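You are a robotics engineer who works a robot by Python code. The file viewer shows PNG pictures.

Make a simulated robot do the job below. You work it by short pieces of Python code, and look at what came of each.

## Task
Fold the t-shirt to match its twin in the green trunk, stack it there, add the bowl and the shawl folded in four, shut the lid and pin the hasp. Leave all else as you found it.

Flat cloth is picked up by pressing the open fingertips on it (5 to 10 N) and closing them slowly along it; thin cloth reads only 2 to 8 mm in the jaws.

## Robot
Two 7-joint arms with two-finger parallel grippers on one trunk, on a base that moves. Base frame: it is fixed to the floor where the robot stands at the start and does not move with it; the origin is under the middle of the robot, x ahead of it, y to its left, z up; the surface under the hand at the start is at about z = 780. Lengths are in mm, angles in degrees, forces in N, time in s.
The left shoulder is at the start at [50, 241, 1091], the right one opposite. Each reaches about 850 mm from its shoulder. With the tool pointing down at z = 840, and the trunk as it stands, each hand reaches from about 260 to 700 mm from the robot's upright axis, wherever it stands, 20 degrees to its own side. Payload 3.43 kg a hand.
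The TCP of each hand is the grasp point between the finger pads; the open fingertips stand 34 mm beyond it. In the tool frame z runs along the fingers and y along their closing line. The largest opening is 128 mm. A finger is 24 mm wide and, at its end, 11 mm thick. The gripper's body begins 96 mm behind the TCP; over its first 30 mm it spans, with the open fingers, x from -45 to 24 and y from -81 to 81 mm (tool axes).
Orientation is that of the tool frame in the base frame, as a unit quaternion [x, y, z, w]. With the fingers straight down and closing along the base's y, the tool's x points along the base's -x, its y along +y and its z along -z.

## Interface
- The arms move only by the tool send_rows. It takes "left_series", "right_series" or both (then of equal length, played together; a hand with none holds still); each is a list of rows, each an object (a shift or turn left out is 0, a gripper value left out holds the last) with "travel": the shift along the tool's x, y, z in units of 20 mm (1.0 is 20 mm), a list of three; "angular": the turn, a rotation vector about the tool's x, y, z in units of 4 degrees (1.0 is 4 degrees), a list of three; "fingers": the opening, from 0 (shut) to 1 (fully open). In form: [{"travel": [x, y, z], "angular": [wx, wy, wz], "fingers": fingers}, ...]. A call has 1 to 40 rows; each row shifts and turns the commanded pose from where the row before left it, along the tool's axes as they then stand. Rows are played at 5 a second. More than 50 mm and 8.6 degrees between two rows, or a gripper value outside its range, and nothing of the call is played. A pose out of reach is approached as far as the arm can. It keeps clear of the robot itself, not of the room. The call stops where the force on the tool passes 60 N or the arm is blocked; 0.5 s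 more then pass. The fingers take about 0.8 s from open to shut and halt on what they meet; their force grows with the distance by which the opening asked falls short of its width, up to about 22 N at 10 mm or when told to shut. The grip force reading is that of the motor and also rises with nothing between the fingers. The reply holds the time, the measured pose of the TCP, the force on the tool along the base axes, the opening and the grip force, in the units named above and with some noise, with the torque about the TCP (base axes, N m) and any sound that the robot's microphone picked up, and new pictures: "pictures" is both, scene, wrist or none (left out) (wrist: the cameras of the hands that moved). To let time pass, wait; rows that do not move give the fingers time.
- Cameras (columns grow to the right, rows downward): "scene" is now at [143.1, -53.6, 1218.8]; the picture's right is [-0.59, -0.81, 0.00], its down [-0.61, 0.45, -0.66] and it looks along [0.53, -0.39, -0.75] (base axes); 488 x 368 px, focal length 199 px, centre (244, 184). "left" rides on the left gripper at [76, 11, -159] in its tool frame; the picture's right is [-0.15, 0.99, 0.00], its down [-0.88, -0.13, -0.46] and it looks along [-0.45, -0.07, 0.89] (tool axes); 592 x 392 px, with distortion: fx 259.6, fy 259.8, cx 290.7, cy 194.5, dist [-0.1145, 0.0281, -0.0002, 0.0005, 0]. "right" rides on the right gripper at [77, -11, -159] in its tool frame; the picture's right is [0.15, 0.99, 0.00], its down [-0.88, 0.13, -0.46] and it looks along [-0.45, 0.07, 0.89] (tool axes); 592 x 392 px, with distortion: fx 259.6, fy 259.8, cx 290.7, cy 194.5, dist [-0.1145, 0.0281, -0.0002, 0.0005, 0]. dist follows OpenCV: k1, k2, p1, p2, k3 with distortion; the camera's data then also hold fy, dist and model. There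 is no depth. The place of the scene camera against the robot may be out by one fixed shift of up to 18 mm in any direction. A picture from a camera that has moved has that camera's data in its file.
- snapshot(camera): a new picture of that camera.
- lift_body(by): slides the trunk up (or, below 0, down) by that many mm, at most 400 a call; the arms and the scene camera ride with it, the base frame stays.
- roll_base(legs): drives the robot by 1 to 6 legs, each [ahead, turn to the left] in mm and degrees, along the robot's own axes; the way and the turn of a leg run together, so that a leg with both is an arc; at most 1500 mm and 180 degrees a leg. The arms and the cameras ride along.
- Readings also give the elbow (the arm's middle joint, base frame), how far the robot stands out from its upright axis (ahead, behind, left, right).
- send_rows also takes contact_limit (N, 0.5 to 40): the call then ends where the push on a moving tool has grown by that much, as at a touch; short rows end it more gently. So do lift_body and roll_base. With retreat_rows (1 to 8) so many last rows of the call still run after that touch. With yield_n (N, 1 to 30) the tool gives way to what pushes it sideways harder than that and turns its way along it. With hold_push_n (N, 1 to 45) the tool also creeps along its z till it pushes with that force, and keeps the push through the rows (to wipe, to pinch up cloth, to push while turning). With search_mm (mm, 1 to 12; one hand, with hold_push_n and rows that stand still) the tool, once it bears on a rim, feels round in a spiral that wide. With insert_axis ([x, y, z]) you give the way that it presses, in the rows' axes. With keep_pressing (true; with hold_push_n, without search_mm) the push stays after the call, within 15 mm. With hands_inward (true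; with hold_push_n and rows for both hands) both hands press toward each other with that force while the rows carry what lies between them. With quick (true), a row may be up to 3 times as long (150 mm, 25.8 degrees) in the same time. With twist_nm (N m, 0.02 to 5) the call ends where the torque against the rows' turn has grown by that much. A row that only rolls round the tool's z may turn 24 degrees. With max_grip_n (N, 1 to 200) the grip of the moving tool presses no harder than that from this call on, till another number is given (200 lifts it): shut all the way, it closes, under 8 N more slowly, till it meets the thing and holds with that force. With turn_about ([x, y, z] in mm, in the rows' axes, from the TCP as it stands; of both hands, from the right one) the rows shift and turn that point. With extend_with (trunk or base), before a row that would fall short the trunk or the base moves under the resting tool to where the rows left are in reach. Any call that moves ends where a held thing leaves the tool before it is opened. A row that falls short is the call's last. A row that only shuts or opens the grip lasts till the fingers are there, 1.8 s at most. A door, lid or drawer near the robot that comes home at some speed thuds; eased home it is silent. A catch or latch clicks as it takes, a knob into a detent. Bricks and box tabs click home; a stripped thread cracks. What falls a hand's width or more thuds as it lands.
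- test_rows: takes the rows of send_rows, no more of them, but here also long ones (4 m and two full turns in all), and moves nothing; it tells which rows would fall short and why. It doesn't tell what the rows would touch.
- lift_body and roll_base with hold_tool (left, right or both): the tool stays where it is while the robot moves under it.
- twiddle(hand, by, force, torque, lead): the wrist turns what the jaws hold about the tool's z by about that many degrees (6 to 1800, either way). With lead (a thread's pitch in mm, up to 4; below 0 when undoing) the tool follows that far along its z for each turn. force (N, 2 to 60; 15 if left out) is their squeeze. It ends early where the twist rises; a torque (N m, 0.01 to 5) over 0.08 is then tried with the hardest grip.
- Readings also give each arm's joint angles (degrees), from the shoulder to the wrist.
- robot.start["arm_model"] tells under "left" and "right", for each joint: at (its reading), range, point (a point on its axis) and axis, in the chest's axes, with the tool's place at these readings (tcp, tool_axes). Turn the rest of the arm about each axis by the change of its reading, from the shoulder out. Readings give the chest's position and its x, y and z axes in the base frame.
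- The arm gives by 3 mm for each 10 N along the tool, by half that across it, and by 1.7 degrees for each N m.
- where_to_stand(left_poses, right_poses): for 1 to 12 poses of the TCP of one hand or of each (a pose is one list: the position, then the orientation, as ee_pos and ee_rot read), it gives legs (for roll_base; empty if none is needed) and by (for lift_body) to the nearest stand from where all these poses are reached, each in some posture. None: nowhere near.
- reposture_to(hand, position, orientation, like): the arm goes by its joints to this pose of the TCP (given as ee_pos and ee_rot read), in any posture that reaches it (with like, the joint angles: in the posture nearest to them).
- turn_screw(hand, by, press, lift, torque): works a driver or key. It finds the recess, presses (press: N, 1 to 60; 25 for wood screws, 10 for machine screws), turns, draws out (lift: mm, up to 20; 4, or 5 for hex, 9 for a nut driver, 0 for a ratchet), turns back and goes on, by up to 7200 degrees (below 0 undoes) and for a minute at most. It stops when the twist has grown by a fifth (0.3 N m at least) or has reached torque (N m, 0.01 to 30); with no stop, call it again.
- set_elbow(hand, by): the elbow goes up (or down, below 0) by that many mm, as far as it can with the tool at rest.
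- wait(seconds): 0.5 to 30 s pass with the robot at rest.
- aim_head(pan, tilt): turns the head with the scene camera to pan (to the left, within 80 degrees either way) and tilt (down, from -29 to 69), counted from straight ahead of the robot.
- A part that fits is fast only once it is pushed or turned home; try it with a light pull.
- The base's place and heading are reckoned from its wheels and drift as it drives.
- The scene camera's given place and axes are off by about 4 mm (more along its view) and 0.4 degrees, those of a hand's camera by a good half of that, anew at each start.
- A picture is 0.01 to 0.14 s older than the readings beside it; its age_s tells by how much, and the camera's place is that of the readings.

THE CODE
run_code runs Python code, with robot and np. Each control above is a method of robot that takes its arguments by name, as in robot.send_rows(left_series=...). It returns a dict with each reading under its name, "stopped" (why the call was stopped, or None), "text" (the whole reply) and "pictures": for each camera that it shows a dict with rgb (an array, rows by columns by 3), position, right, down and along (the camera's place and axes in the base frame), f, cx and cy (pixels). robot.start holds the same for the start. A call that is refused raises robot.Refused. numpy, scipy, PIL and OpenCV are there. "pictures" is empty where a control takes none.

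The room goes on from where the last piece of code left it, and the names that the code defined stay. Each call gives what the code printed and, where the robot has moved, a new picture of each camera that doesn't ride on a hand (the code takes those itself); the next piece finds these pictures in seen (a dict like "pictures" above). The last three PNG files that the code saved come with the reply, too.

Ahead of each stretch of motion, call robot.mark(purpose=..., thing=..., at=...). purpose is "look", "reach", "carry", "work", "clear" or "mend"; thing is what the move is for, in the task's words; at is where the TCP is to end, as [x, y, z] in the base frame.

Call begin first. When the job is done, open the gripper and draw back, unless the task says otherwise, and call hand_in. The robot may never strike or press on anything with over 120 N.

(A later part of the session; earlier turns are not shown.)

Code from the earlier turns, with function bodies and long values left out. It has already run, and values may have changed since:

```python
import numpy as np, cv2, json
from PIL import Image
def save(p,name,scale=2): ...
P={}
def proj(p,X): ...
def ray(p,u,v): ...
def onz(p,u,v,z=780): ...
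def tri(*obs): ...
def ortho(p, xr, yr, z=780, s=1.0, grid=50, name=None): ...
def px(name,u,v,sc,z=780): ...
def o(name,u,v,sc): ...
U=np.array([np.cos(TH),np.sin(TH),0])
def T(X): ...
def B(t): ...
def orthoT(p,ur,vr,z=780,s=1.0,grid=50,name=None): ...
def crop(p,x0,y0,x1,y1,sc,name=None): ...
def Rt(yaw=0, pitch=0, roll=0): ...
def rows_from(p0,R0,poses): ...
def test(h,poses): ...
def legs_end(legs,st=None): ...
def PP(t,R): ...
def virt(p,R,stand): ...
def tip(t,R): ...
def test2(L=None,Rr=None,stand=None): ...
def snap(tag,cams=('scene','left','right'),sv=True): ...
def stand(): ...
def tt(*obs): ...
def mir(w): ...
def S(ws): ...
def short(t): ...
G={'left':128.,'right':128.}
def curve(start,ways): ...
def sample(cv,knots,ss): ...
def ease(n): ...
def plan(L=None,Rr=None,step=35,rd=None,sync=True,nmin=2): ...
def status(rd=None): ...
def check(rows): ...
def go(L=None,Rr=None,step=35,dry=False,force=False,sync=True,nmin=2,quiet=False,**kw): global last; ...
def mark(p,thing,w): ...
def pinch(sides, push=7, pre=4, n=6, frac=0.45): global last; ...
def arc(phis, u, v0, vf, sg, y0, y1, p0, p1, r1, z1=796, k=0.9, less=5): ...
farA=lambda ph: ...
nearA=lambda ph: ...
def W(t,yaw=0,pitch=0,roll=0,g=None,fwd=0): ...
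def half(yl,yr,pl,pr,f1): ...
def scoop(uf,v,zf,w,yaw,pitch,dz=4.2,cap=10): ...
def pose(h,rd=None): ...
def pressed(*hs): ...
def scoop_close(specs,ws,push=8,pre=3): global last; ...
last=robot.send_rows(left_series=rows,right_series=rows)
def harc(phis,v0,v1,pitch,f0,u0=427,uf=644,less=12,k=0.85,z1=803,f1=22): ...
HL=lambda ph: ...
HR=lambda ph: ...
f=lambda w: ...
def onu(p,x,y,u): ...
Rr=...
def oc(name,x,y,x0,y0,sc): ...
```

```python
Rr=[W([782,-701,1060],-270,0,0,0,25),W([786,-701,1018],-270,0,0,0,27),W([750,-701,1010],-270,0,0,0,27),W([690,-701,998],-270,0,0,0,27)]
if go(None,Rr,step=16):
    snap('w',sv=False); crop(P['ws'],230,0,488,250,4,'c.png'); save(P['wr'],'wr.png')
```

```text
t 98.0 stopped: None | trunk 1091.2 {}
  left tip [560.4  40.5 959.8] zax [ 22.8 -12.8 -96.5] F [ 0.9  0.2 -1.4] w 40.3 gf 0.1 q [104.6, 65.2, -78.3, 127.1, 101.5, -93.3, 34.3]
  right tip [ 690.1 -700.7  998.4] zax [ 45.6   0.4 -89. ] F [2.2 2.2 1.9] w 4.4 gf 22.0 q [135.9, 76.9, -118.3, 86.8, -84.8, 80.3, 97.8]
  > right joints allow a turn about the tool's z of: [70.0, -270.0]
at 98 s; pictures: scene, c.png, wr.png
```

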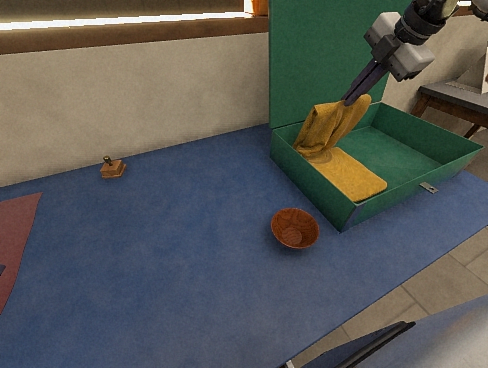

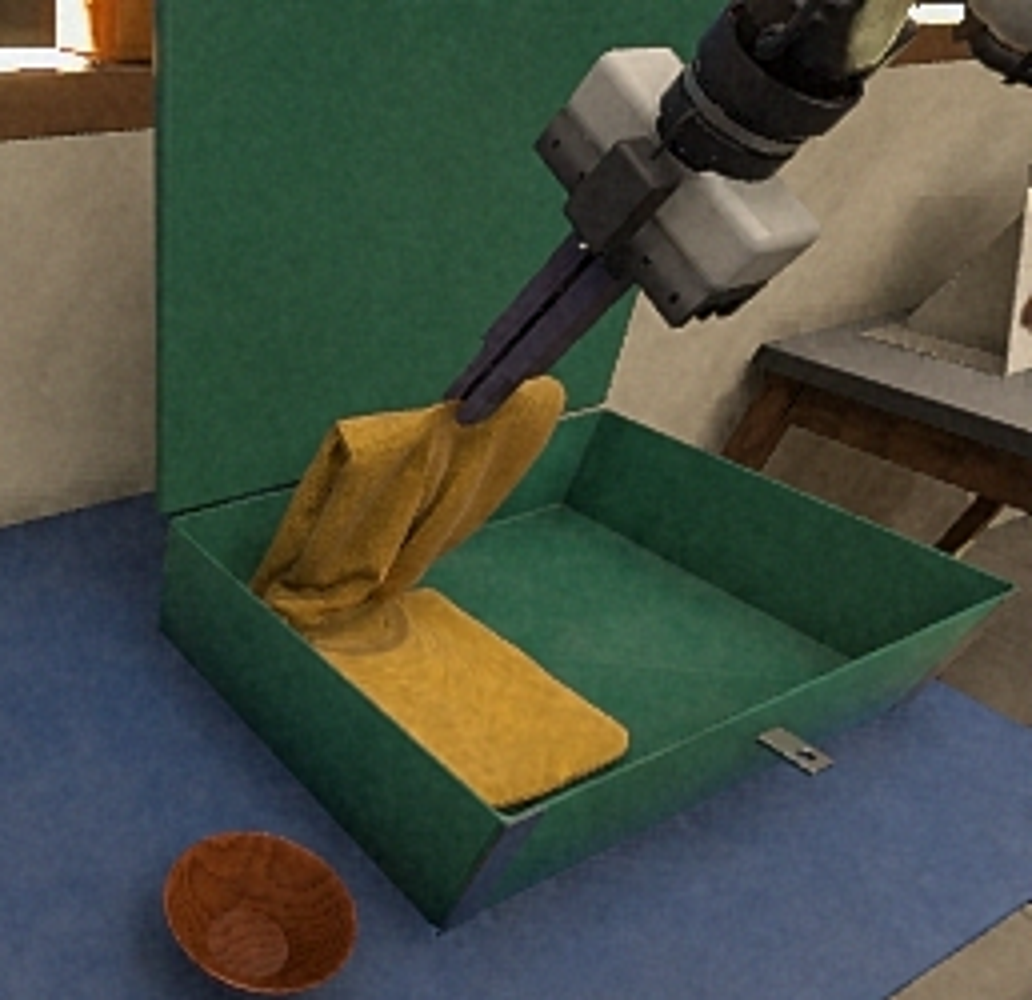

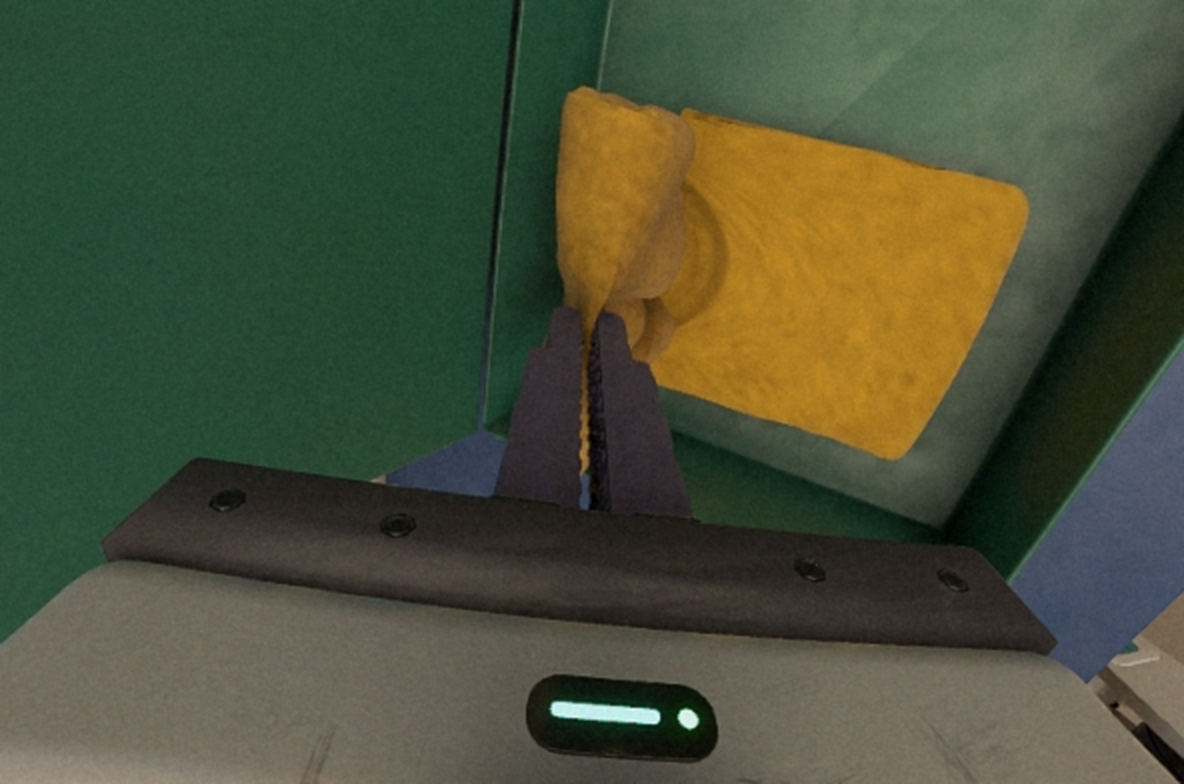

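```python
Rr=[W([615,-701,970],-270,0,0,0,30),W([556,-701,908],-270,0,0,0,30),W([528,-701,848],-270,0,0,0,25)]
if go(None,Rr,step=16):
    snap('x',sv=False); crop(P['xs'],260,70,460,250,6,'c.png'); save(P['xr'],'xr.png')
```

```text
t 101.7 stopped: None | trunk 1091.0 {}
  left tip [560.4  40.4 959.9] zax [ 23.  -13.1 -96.4] F [ 0.2 -0.1 -1.3] w 40.3 gf 0.0 q [104.6, 65.2, -78.3, 127.1, 101.6, -93.3, 34.3]
  right tip [ 527.8 -700.7  848.5] zax [ 42.3  -0.7 -90.6] F [1.8 2.2 0.7] w 4.4 gf 21.9 q [135.7, 117.8, -119.3, 120.3, -103.8, 85.7, 95.4]
  > right joints allow a turn about the tool's z of: [80.0, -270.0]
at 102 s; pictures: scene, c.png, xr.png
```

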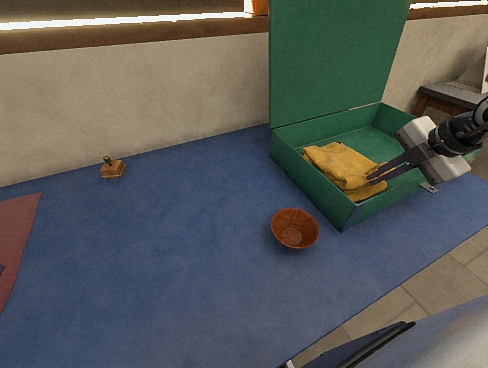

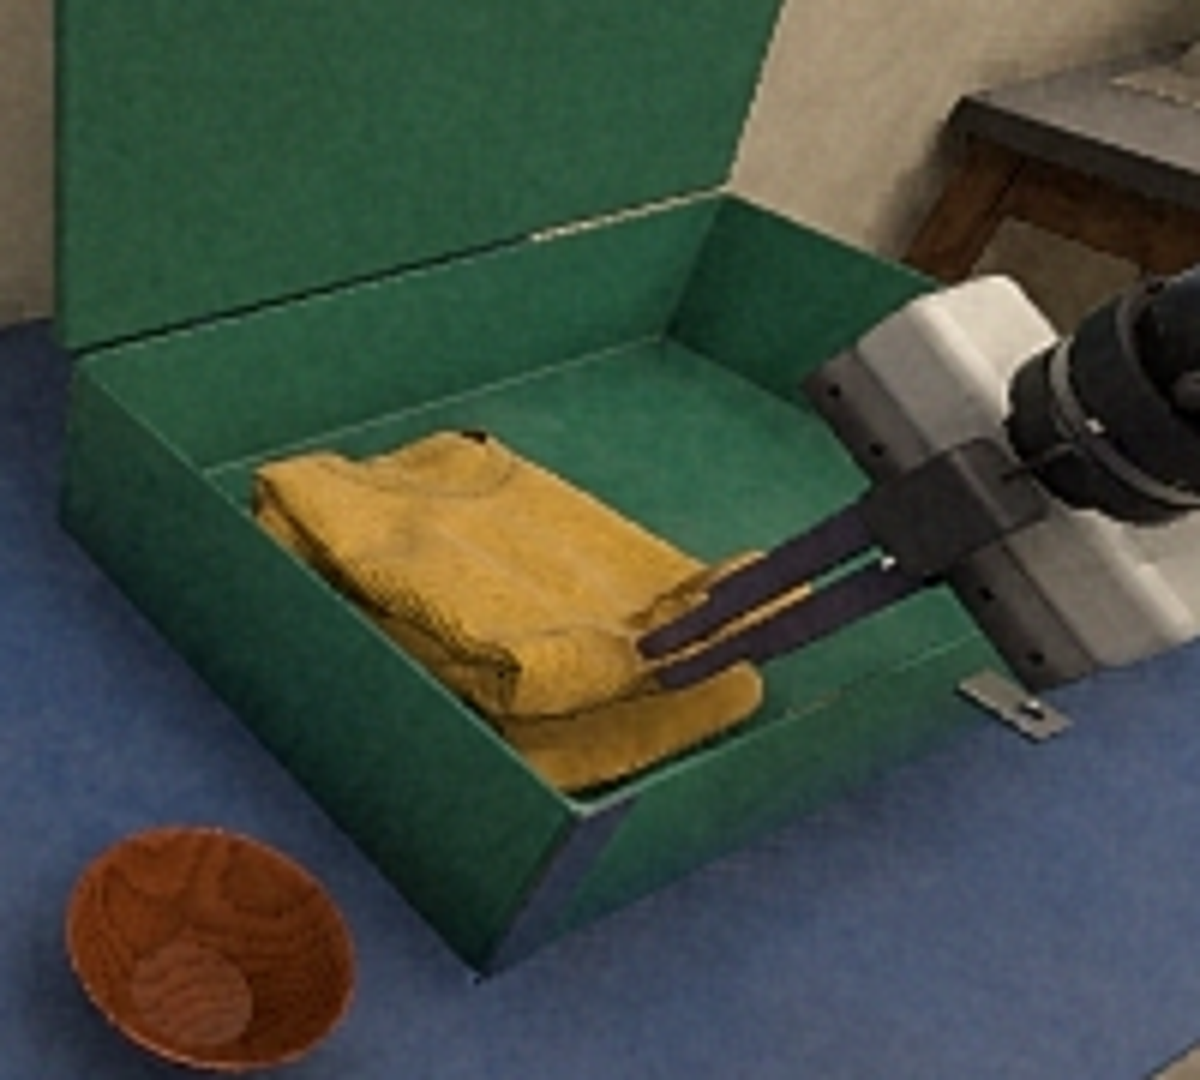

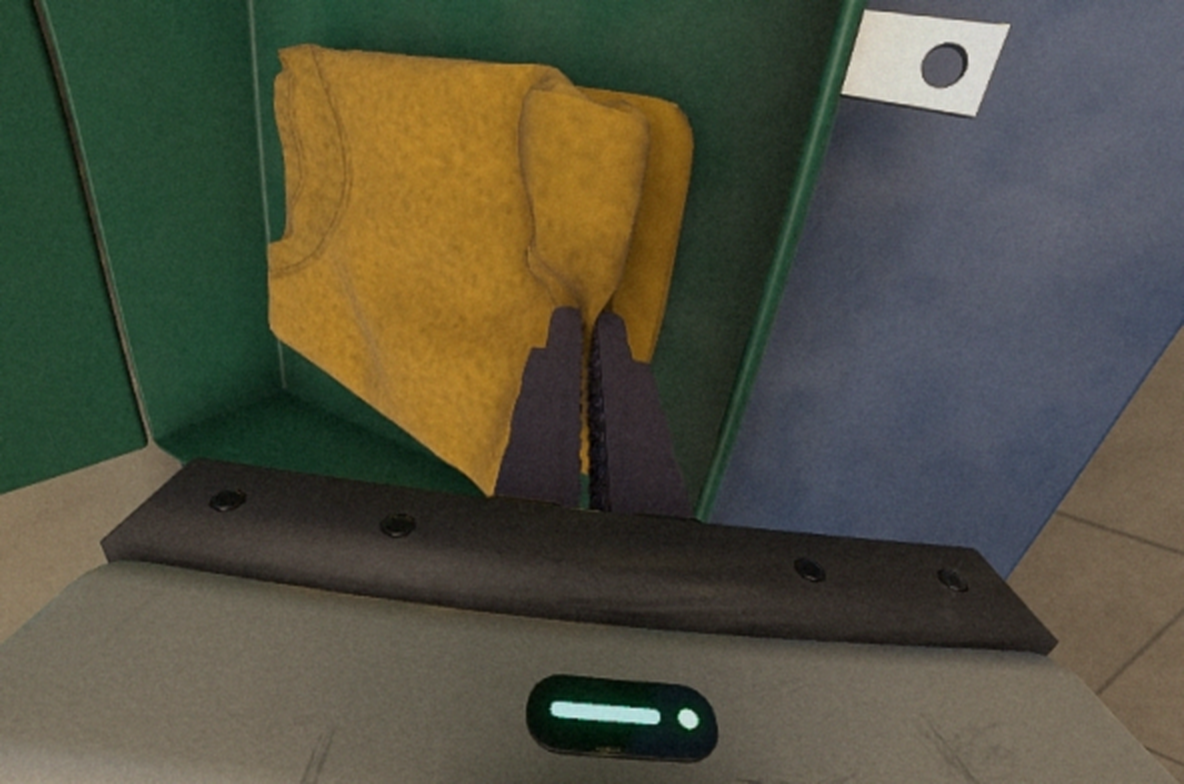

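```python
print('far L',tt(oc('xs',257,470,260,70,6),o('xr',271,328,2)))
print('far R',tt(oc('xs',478,432,260,70,6),o('xr',305,46,2)))
print('neck low',tt(oc('xs',455,497,260,70,6),o('xr',348,150,2)))
print('staple hole',tt(oc('xs',1030,708,260,70,6),o('xr',944,64,2)))
print('staple corners',tt(oc('xs',1035,742,260,70,6),o('xr',976,116,2)),tt(oc('xs',958,685,260,70,6),o('xr',841,95,2)))
a=orthoT(P['xr'],(430,850),(-900,-500),z=820,s=2); b=orthoT(P['xs'],(430,850),(-900,-500),z=825,s=2)
Image.fromarray(np.hstack([a,b])).save('o.png')
```

```text
far L (array([ 744.1, -642.6,  834.9]), array([1., 1.]))
far R (array([ 731.5, -803.8,  815.1]), array([7., 7.]))
neck low (array([ 696.3, -753.2,  811.8]), array([2.1, 2.1]))
staple hole (array([ 436.4, -808.8,  857.9]), array([0.5, 0.5]))
staple corners (array([ 424.3, -798.6,  852.9]), array([1., 1.])) (array([ 459.2, -798. ,  855.7]), array([0.5, 0.5]))
at 102 s; pictures: o.png
```

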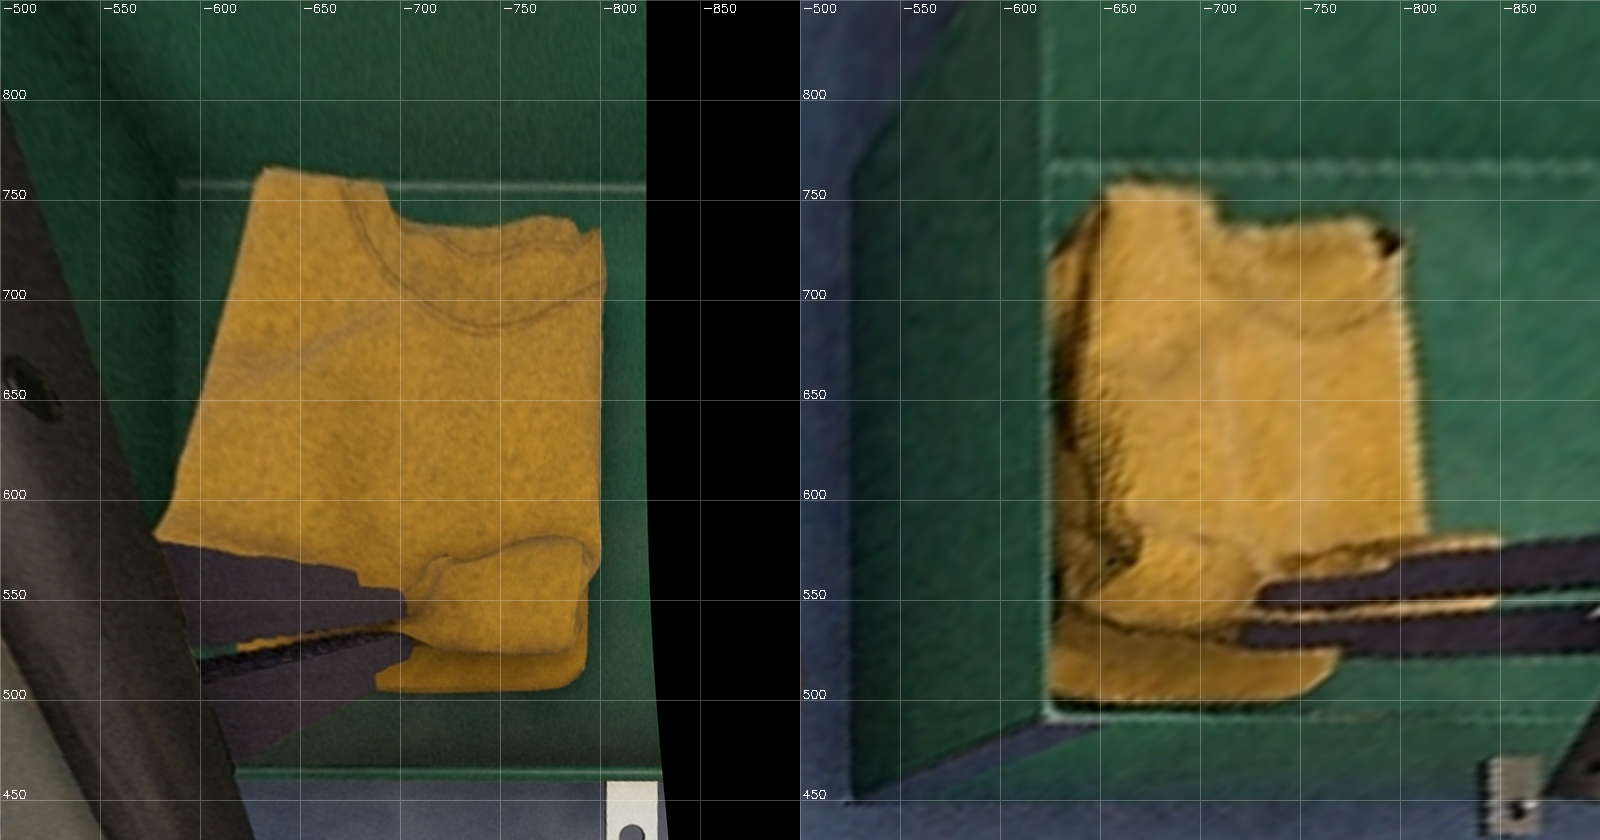

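```python
if go(None,[W([520,-701,820],-270,0,0,0,15)],step=14,quiet=True):
    mark('clear','folded t-shirt',W([560,-660,980],-270,0,0,30,0))
    if go(None,[W([520,-701,821],-270,0,0,20,12),W([510,-701,824],-270,0,0,20,8),W([506,-701,850],-270,0,0,20,5)],step=8,quiet=True):
        go(None,[W([520,-695,920],-265,0,0,30,3),W([560,-665,985],-255,0,0,40,0)],step=35)
        snap('y',sv=False); crop(P['ys'],260,70,460,250,6,'c.png'); save(P['yr'],'yr.png')
        a=orthoT(P['yr'],(430,850),(-900,-500),z=818,s=2); b=orthoT(P['ys'],(430,850),(-900,-500),z=822,s=2)
        Image.fromarray(np.hstack([a,b])).save('o.png')
```

```text
t 108.6 stopped: None | trunk 1091.4 {}
  left tip [560.3  40.3 959.9] zax [ 23.  -13.1 -96.4] F [ 0.5  0.3 -1.6] w 40.3 gf 0.1 q [104.6, 65.2, -78.4, 127.2, 101.5, -93.3, 34.3]
  right tip [ 560.4 -665.6  984.9] zax [  -0.4    0.  -100. ] F [0.5 2.  0.2] w 39.2 gf 0.1 q [131.3, 76.4, -109.4, 92.2, -79.5, 110.6, 90.7]
  > right joints allow a turn about the tool's z of: [80.0, -260.0]
at 109 s; pictures: scene, c.png, yr.png, o.png
```

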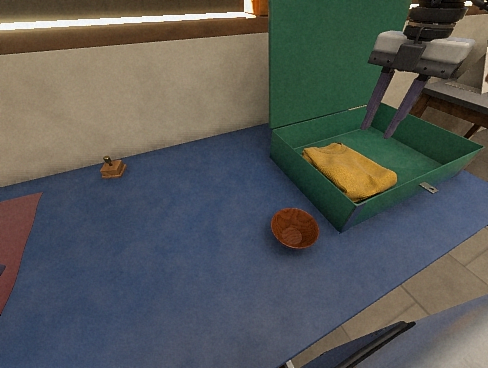

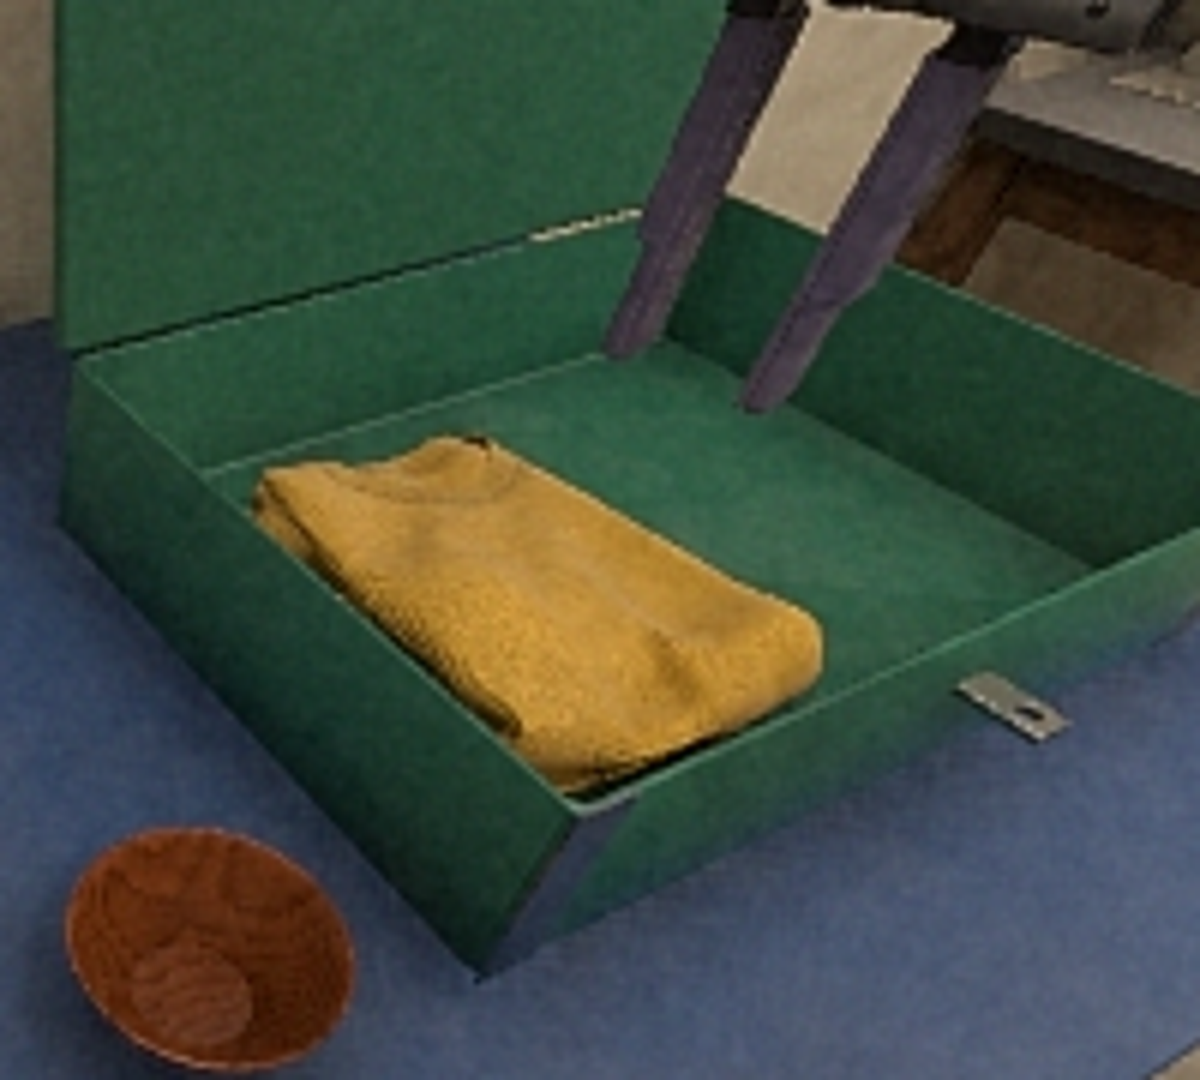

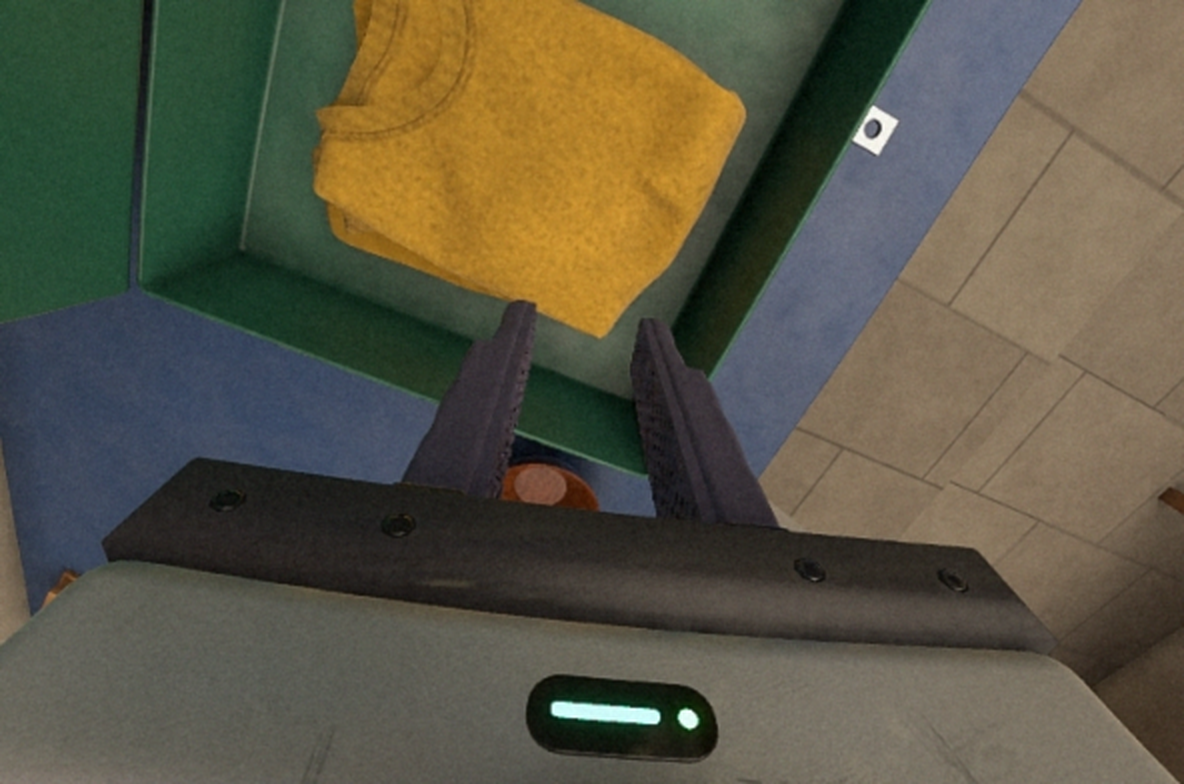

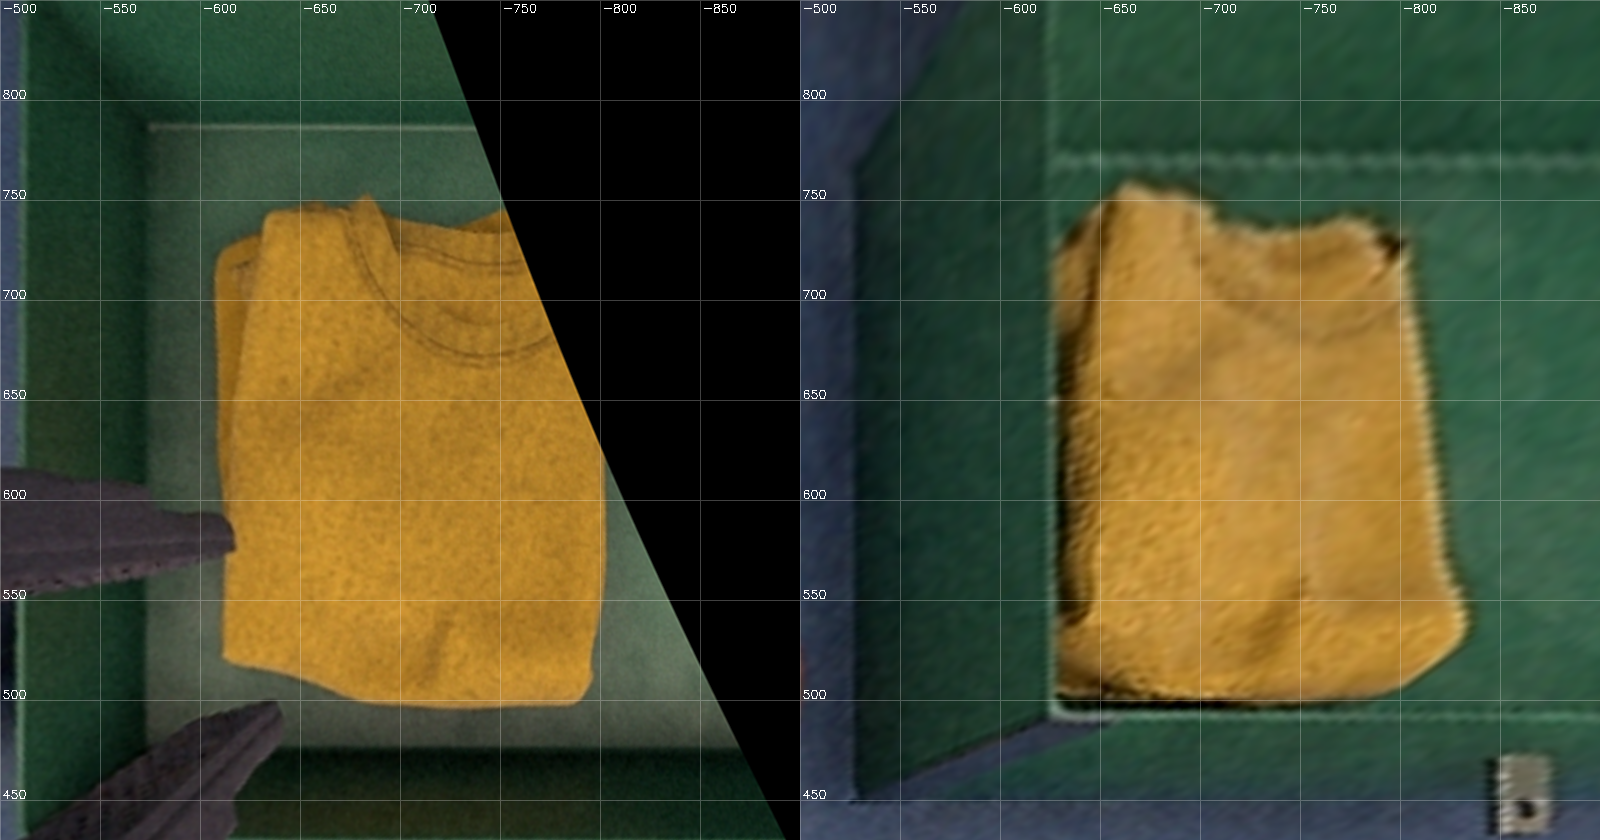

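```python
def sweep(pa,pb,ur,vr,zs,s=1.0,win=21):
    sc=[]
    for z in zs:
        ims=[]
        for p in (pa,pb):
            g=orthoT(p,ur,vr,z=z,s=s,grid=0).astype(np.float32)[...,:2].sum(-1)
            g=cv2.GaussianBlur(g,(0,0),1.0*s)-cv2.GaussianBlur(g,(0,0),5*s); ims.append(g)
        f=lambda x:cv2.blur(x,(int(win*s),)*2)
        sc.append(f(ims[0]*ims[1])/np.sqrt(f(ims[0]**2)*f(ims[1]**2)+1e-6))
    sc=np.array(sc); return np.array(zs)[sc.argmax(0)],sc.max(0)
zs=list(range(790,856,1))
Zm,C=sweep(P['yr'],P['xr'],(490,760),(-820,-590),zs,win=27)
for u in range(740,495,-20): print(u,' '.join('%3d/%d'%(Zm[760-u,-590-v],C[760-u,-590-v]*10) for v in range(-620,-805,-20)))
print('NR corner',tt(oc('ys',820,635,260,70,6),o('yr',744,105,2)))
print('NL corner',tt(oc('ys',520,725,260,70,6),o('yr',602,337,2)))
print('FL corner',tt(oc('ys',266,470,260,70,6),o('yr',315,187,2)))
print('neck',tt(oc('ys',455,502,260,70,6),o('yr',474,40,2)))
```

```text
740 833/7 838/4 840/8 837/4 840/3 822/8 823/2 835/1 844/2 798/0
720 808/5 836/6 840/8 838/4 841/1 823/4 823/5 807/1 846/2 815/0
700 812/6 839/7 848/2 849/2 853/2 840/3 844/4 796/1 805/0 855/1
680 814/5 840/7 828/2 836/2 847/4 818/4 837/4 816/3 847/0 850/0
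660 829/3 844/6 824/1 808/3 847/2 843/4 838/5 836/6 790/1 791/-1
640 837/4 846/6 844/1 813/1 811/2 845/5 842/5 839/7 801/5 790/4
620 847/3 850/5 855/1 793/2 849/3 846/6 844/5 840/7 840/7 836/5
600 794/3 855/5 803/3 832/1 848/4 848/7 846/3 838/6 855/8 842/4
580 832/1 838/2 851/2 851/2 849/3 849/7 841/3 817/2 855/8 845/6
560 830/1 830/1 851/2 847/0 848/4 848/2 839/1 817/2 850/6 847/8
540 805/1 825/4 793/1 810/1 844/2 791/2 841/0 799/0 855/6 852/7
520 831/4 835/3 844/2 815/0 840/3 844/2 821/2 807/4 841/7 840/9
500 835/1 792/3 855/3 844/1 834/7 835/8 836/9 835/9 838/8 840/9
NR corner (array([ 510.7, -787.1,  847.2]), array([1., 1.]))
NL corner (array([ 527.9, -620.5,  844.3]), array([2.7, 2.7]))
FL corner (array([ 735.3, -642.2,  840.6]), array([1.7, 1.7]))
neck (array([ 682.1, -753.3,  813.7]), array([11.9, 11.9]))
at 109 s; pictures: none, as the robot has not moved
```

```python
def smooth(h,w0,w1,push=6,pre=8,n=8):
    global last
    rows=[{'travel':[0,0,0],'fingers':w0/128} for _ in range(pre)]+[{'travel':[0,0,0],'fingers':(w0+(w1-w0)*(i+1)/n)/128} for i in range(n)]+[{'travel':[0,0,0],'fingers':w1/128}]
    last=robot.send_rows(hold_push_n=push,**{h+'_series':rows}); G[h]=float(w1); status()
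Rr=[W([600,-700,900],-195,0,0,16,0),W([615,-708,850],-180,0,0,14,0),W([615,-708,825],-180,0,0,14,0)]
mark('work','press the folded t-shirt flat like its twin',Rr[-1])
if go(None,Rr,step=30):
    snap('z0',('right',),sv=False)
    rows=[{'travel':[0,0,0],'fingers':14/128}]*6
    last=robot.send_rows(right_series=rows,hold_push_n=6); status()
    snap('z',sv=False); crop(P['zs'],260,70,460,250,6,'c.png'); save(P['zr'],'zr.png')
```

```text
t 112.5 stopped: None | trunk 1090.9 {}
  left tip [560.3  40.5 959.8] zax [ 23.  -13.1 -96.4] F [ 2.1 -0.3 -1.4] w 40.3 gf 0.1 q [104.6, 65.2, -78.3, 127.1, 101.6, -93.3, 34.3]
  right tip [ 615.6 -707.7  826.5] zax [   0.6    0.  -100. ] F [1.5 2.4 3.4] w 14.1 gf 0.3 q [113.7, 73.3, -119.7, 81.5, -82.4, 83.7, 5.8]
  > right joints allow a turn about the tool's z of: [160.0, -170.0]
t 114.0 stopped: None | trunk 1090.9 {}
  left tip [560.3  40.6 959.8] zax [ 23.  -13.1 -96.4] F [ 1.9 -0.2 -1.4] w 40.3 gf 0.0 q [104.6, 65.2, -78.3, 127.1, 101.6, -93.3, 34.3]
  right tip [ 615.6 -707.6  823.2] zax [   0.8    0.3 -100. ] F [2.6 2.2 4. ] w 14.1 gf 0.0 q [113.2, 73.4, -119.8, 81.6, -82.4, 83.3, 5.8]
  > right joints allow a turn about the tool's z of: [160.0, -170.0]
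at 114 s; pictures: scene, c.png, zr.png
```

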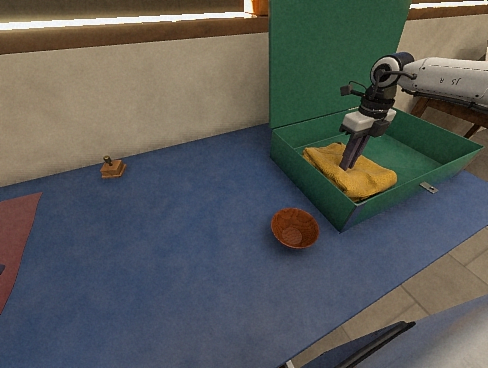

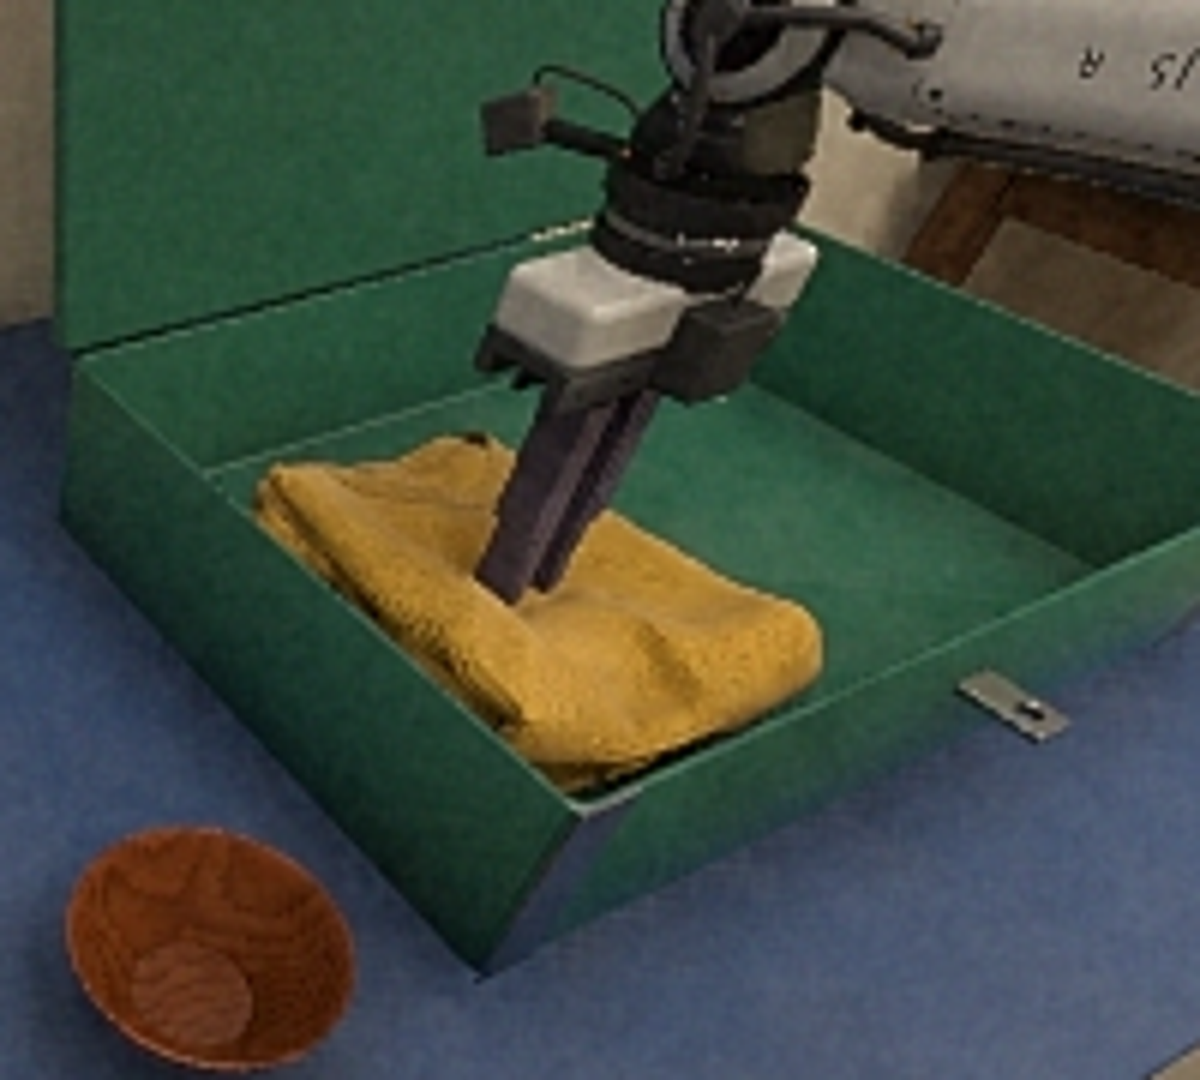

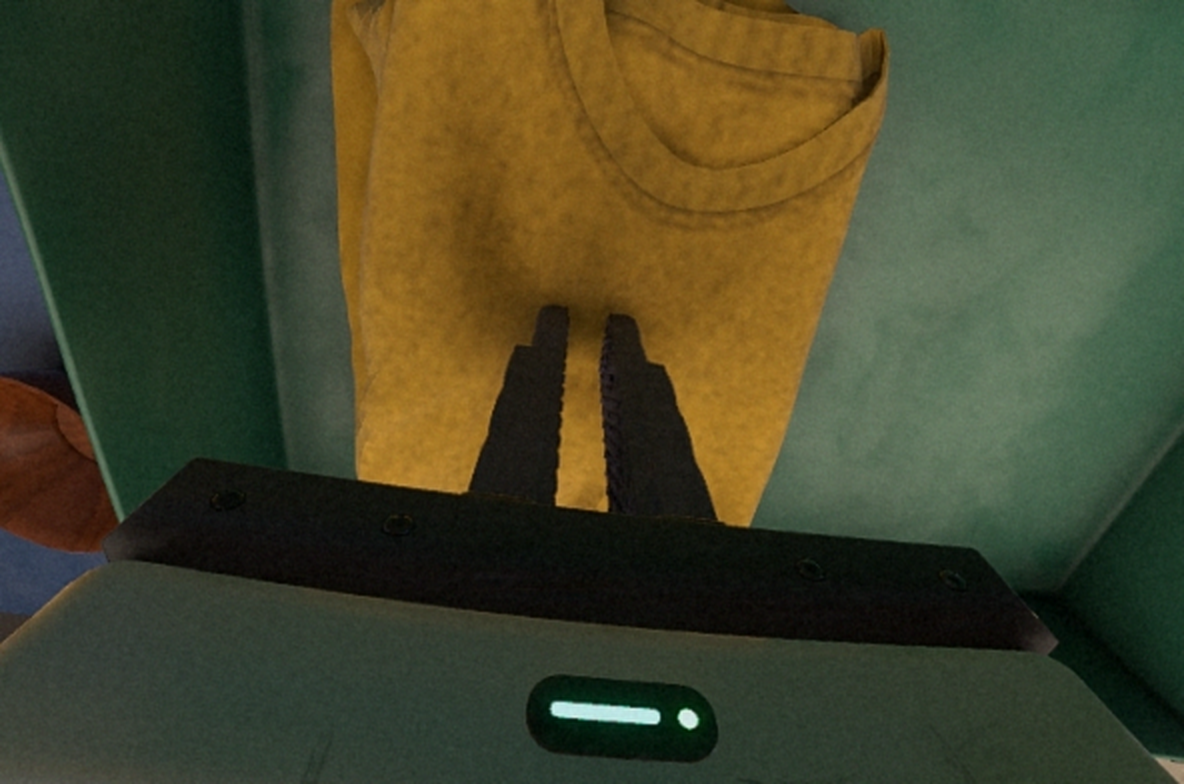

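```python
smooth('right',14,120,push=9,pre=6,n=12)
snap('A',sv=False); crop(P['As'],260,70,460,250,6,'c.png'); save(P['Ar'],'Ar.png')
```

```text
t 120.9 stopped: None | trunk 1090.9 {}
  left tip [560.   40.5 960. ] zax [ 23.  -13.1 -96.4] F [ 2.  -0.2 -1.5] w 40.3 gf 0.0 q [104.6, 65.2, -78.3, 127.1, 101.6, -93.3, 34.3]
  right tip [ 616.6 -708.1  819.1] zax [   0.5    0.6 -100. ] F [ 2.3 -0.3  8.6] w 119.1 gf 0.1 q [112.1, 73.1, -119.3, 80.7, -82.0, 82.8, 4.8]
  > right joints allow a turn about the tool's z of: [160.0, -170.0]
at 122 s; pictures: scene, c.png, Ar.png
```

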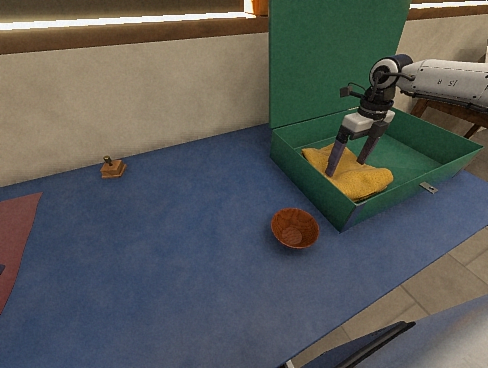

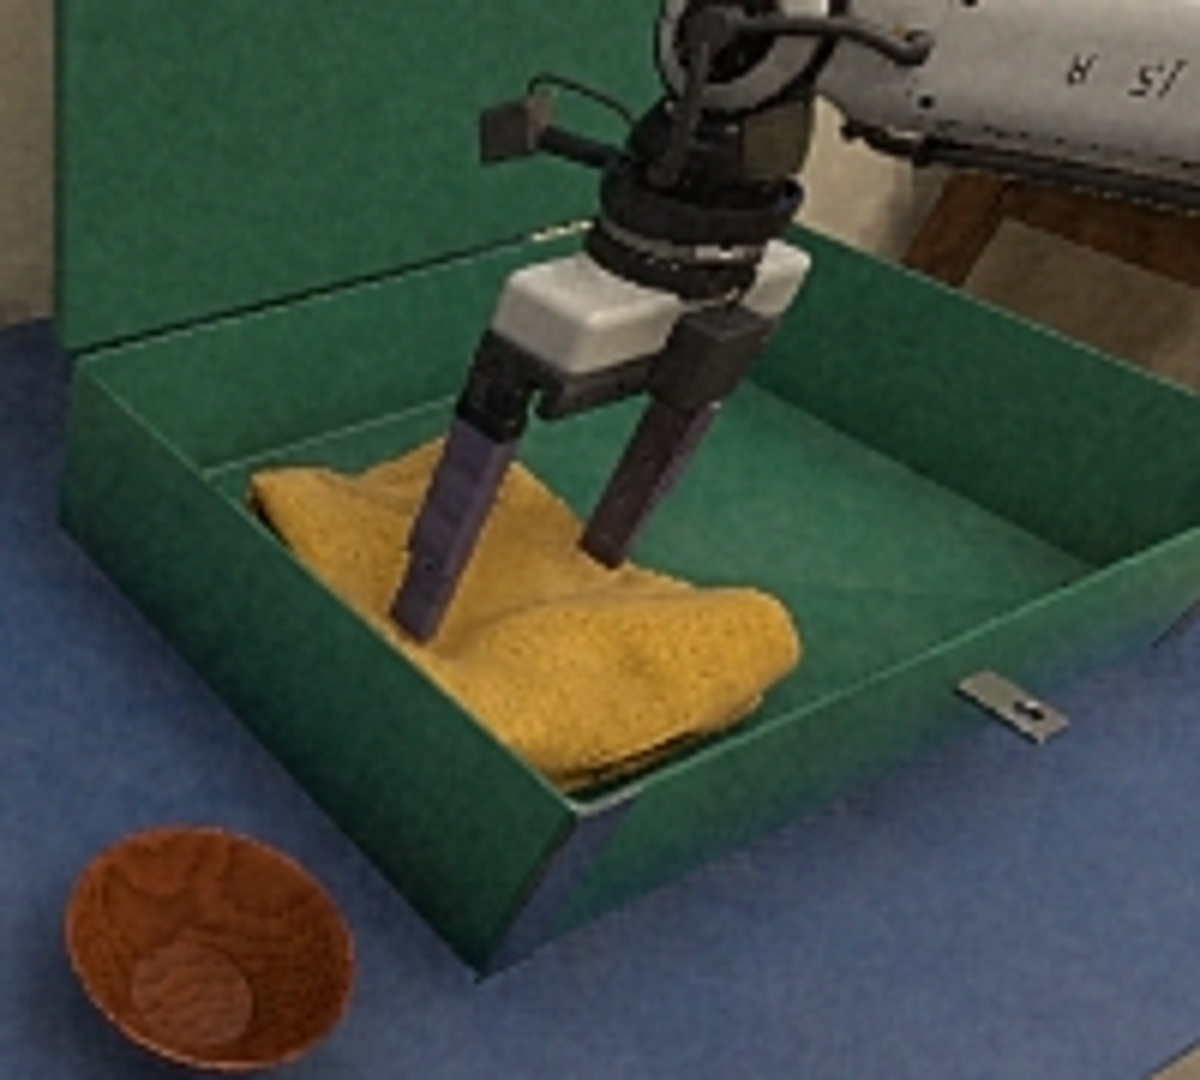

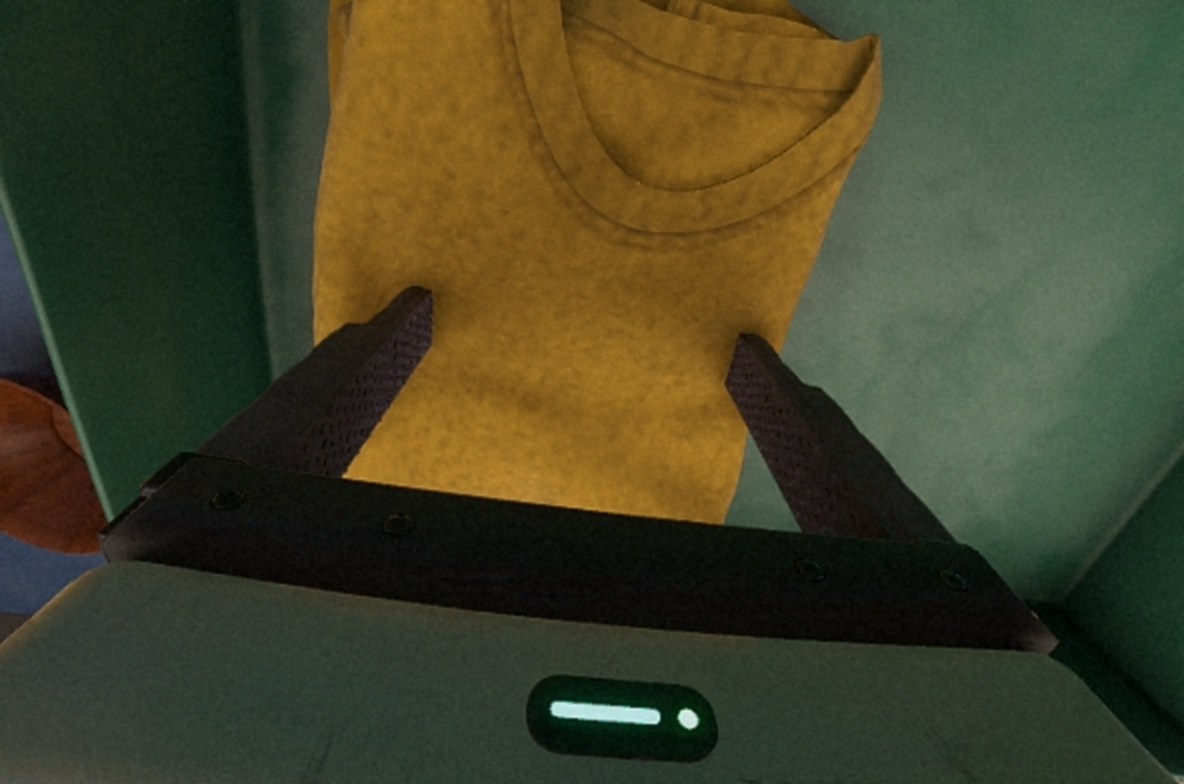

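```python
pressed('right')
go(None,[W([614,-707,870],-180,0,0,120,0)],step=25,quiet=True); snap('B0',('right',),sv=False)
go(None,[W([540,-700,872],-180,0,0,60,0)],step=28); snap('B',sv=False)
crop(P['Bs'],260,70,460,250,6,'c.png'); save(P['B0r'],'B0r.png'); save(P['Br'],'Br.png')
def hmap(pa,pb):
    Zm,C=sweep(pa,pb,(480,770),(-820,-590),list(range(790,866,1)),win=23)
    print('    ',' '.join('%5d'%v for v in range(-615,-805,-20)))
    for u in range(740,495,-20): print(u,' ',' '.join(('%3d/%d'%(Zm[770-u,-590-v],C[770-u,-590-v]*10) if C[770-u,-590-v]>0.45 else '  .  ') for v in range(-615,-805,-20)))
hmap(P['B0r'],P['Br'])
```

```text
t 124.3 stopped: None | trunk 1090.9 {}
  left tip [560.4  40.5 959.8] zax [ 22.8 -12.8 -96.5] F [2.3 0.3 0.3] w 40.3 gf 0.0 q [104.6, 65.2, -78.3, 127.1, 101.6, -93.3, 34.3]
  right tip [ 540.2 -699.4  871.9] zax [  -0.2   -0.2 -100. ] F [1.8 2.2 2.5] w 59.9 gf 0.0 q [120.7, 87.5, -112.6, 98.7, -87.6, 97.9, 10.7]
  > right joints allow a turn about the tool's z of: [160.0, -180.0]
      -615  -635  -655  -675  -695  -715  -735  -755  -775  -795
740     .     .     .     .     .     .     .     .     .     .  
720     .     .     .     .     .     .     .     .     .     .  
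700     .     .     .     .     .     .     .     .     .     .  
680     .     .     .     .     .     .   797/5   .     .     .  
660     .     .     .     .     .     .   860/5   .   835/8 831/9
640   818/8   .   837/5 835/6 835/7 835/8 834/8 833/8 833/9 829/8
620   849/7   .   840/6 837/7 837/7 835/7 834/8 832/7 826/8 806/7
600     .     .   842/6 841/7 838/8 837/7 833/8 833/8 823/8 838/6
580     .     .   842/6 844/7 844/8 838/7 835/8 834/8 837/8 824/7
560     .     .   841/7 842/6 843/6 843/6 838/7 837/8 837/9 809/6
540   841/5 843/7   .     .   838/6 845/8   .     .   858/8 837/9
520   836/9 832/7 865/4 827/7 829/9 832/9   .   865/6 861/5 790/7
500   821/6 824/7   .   826/8 827/9 830/9 832/6   .     .     .
at 124 s; pictures: scene, c.png, B0r.png, Br.png
```

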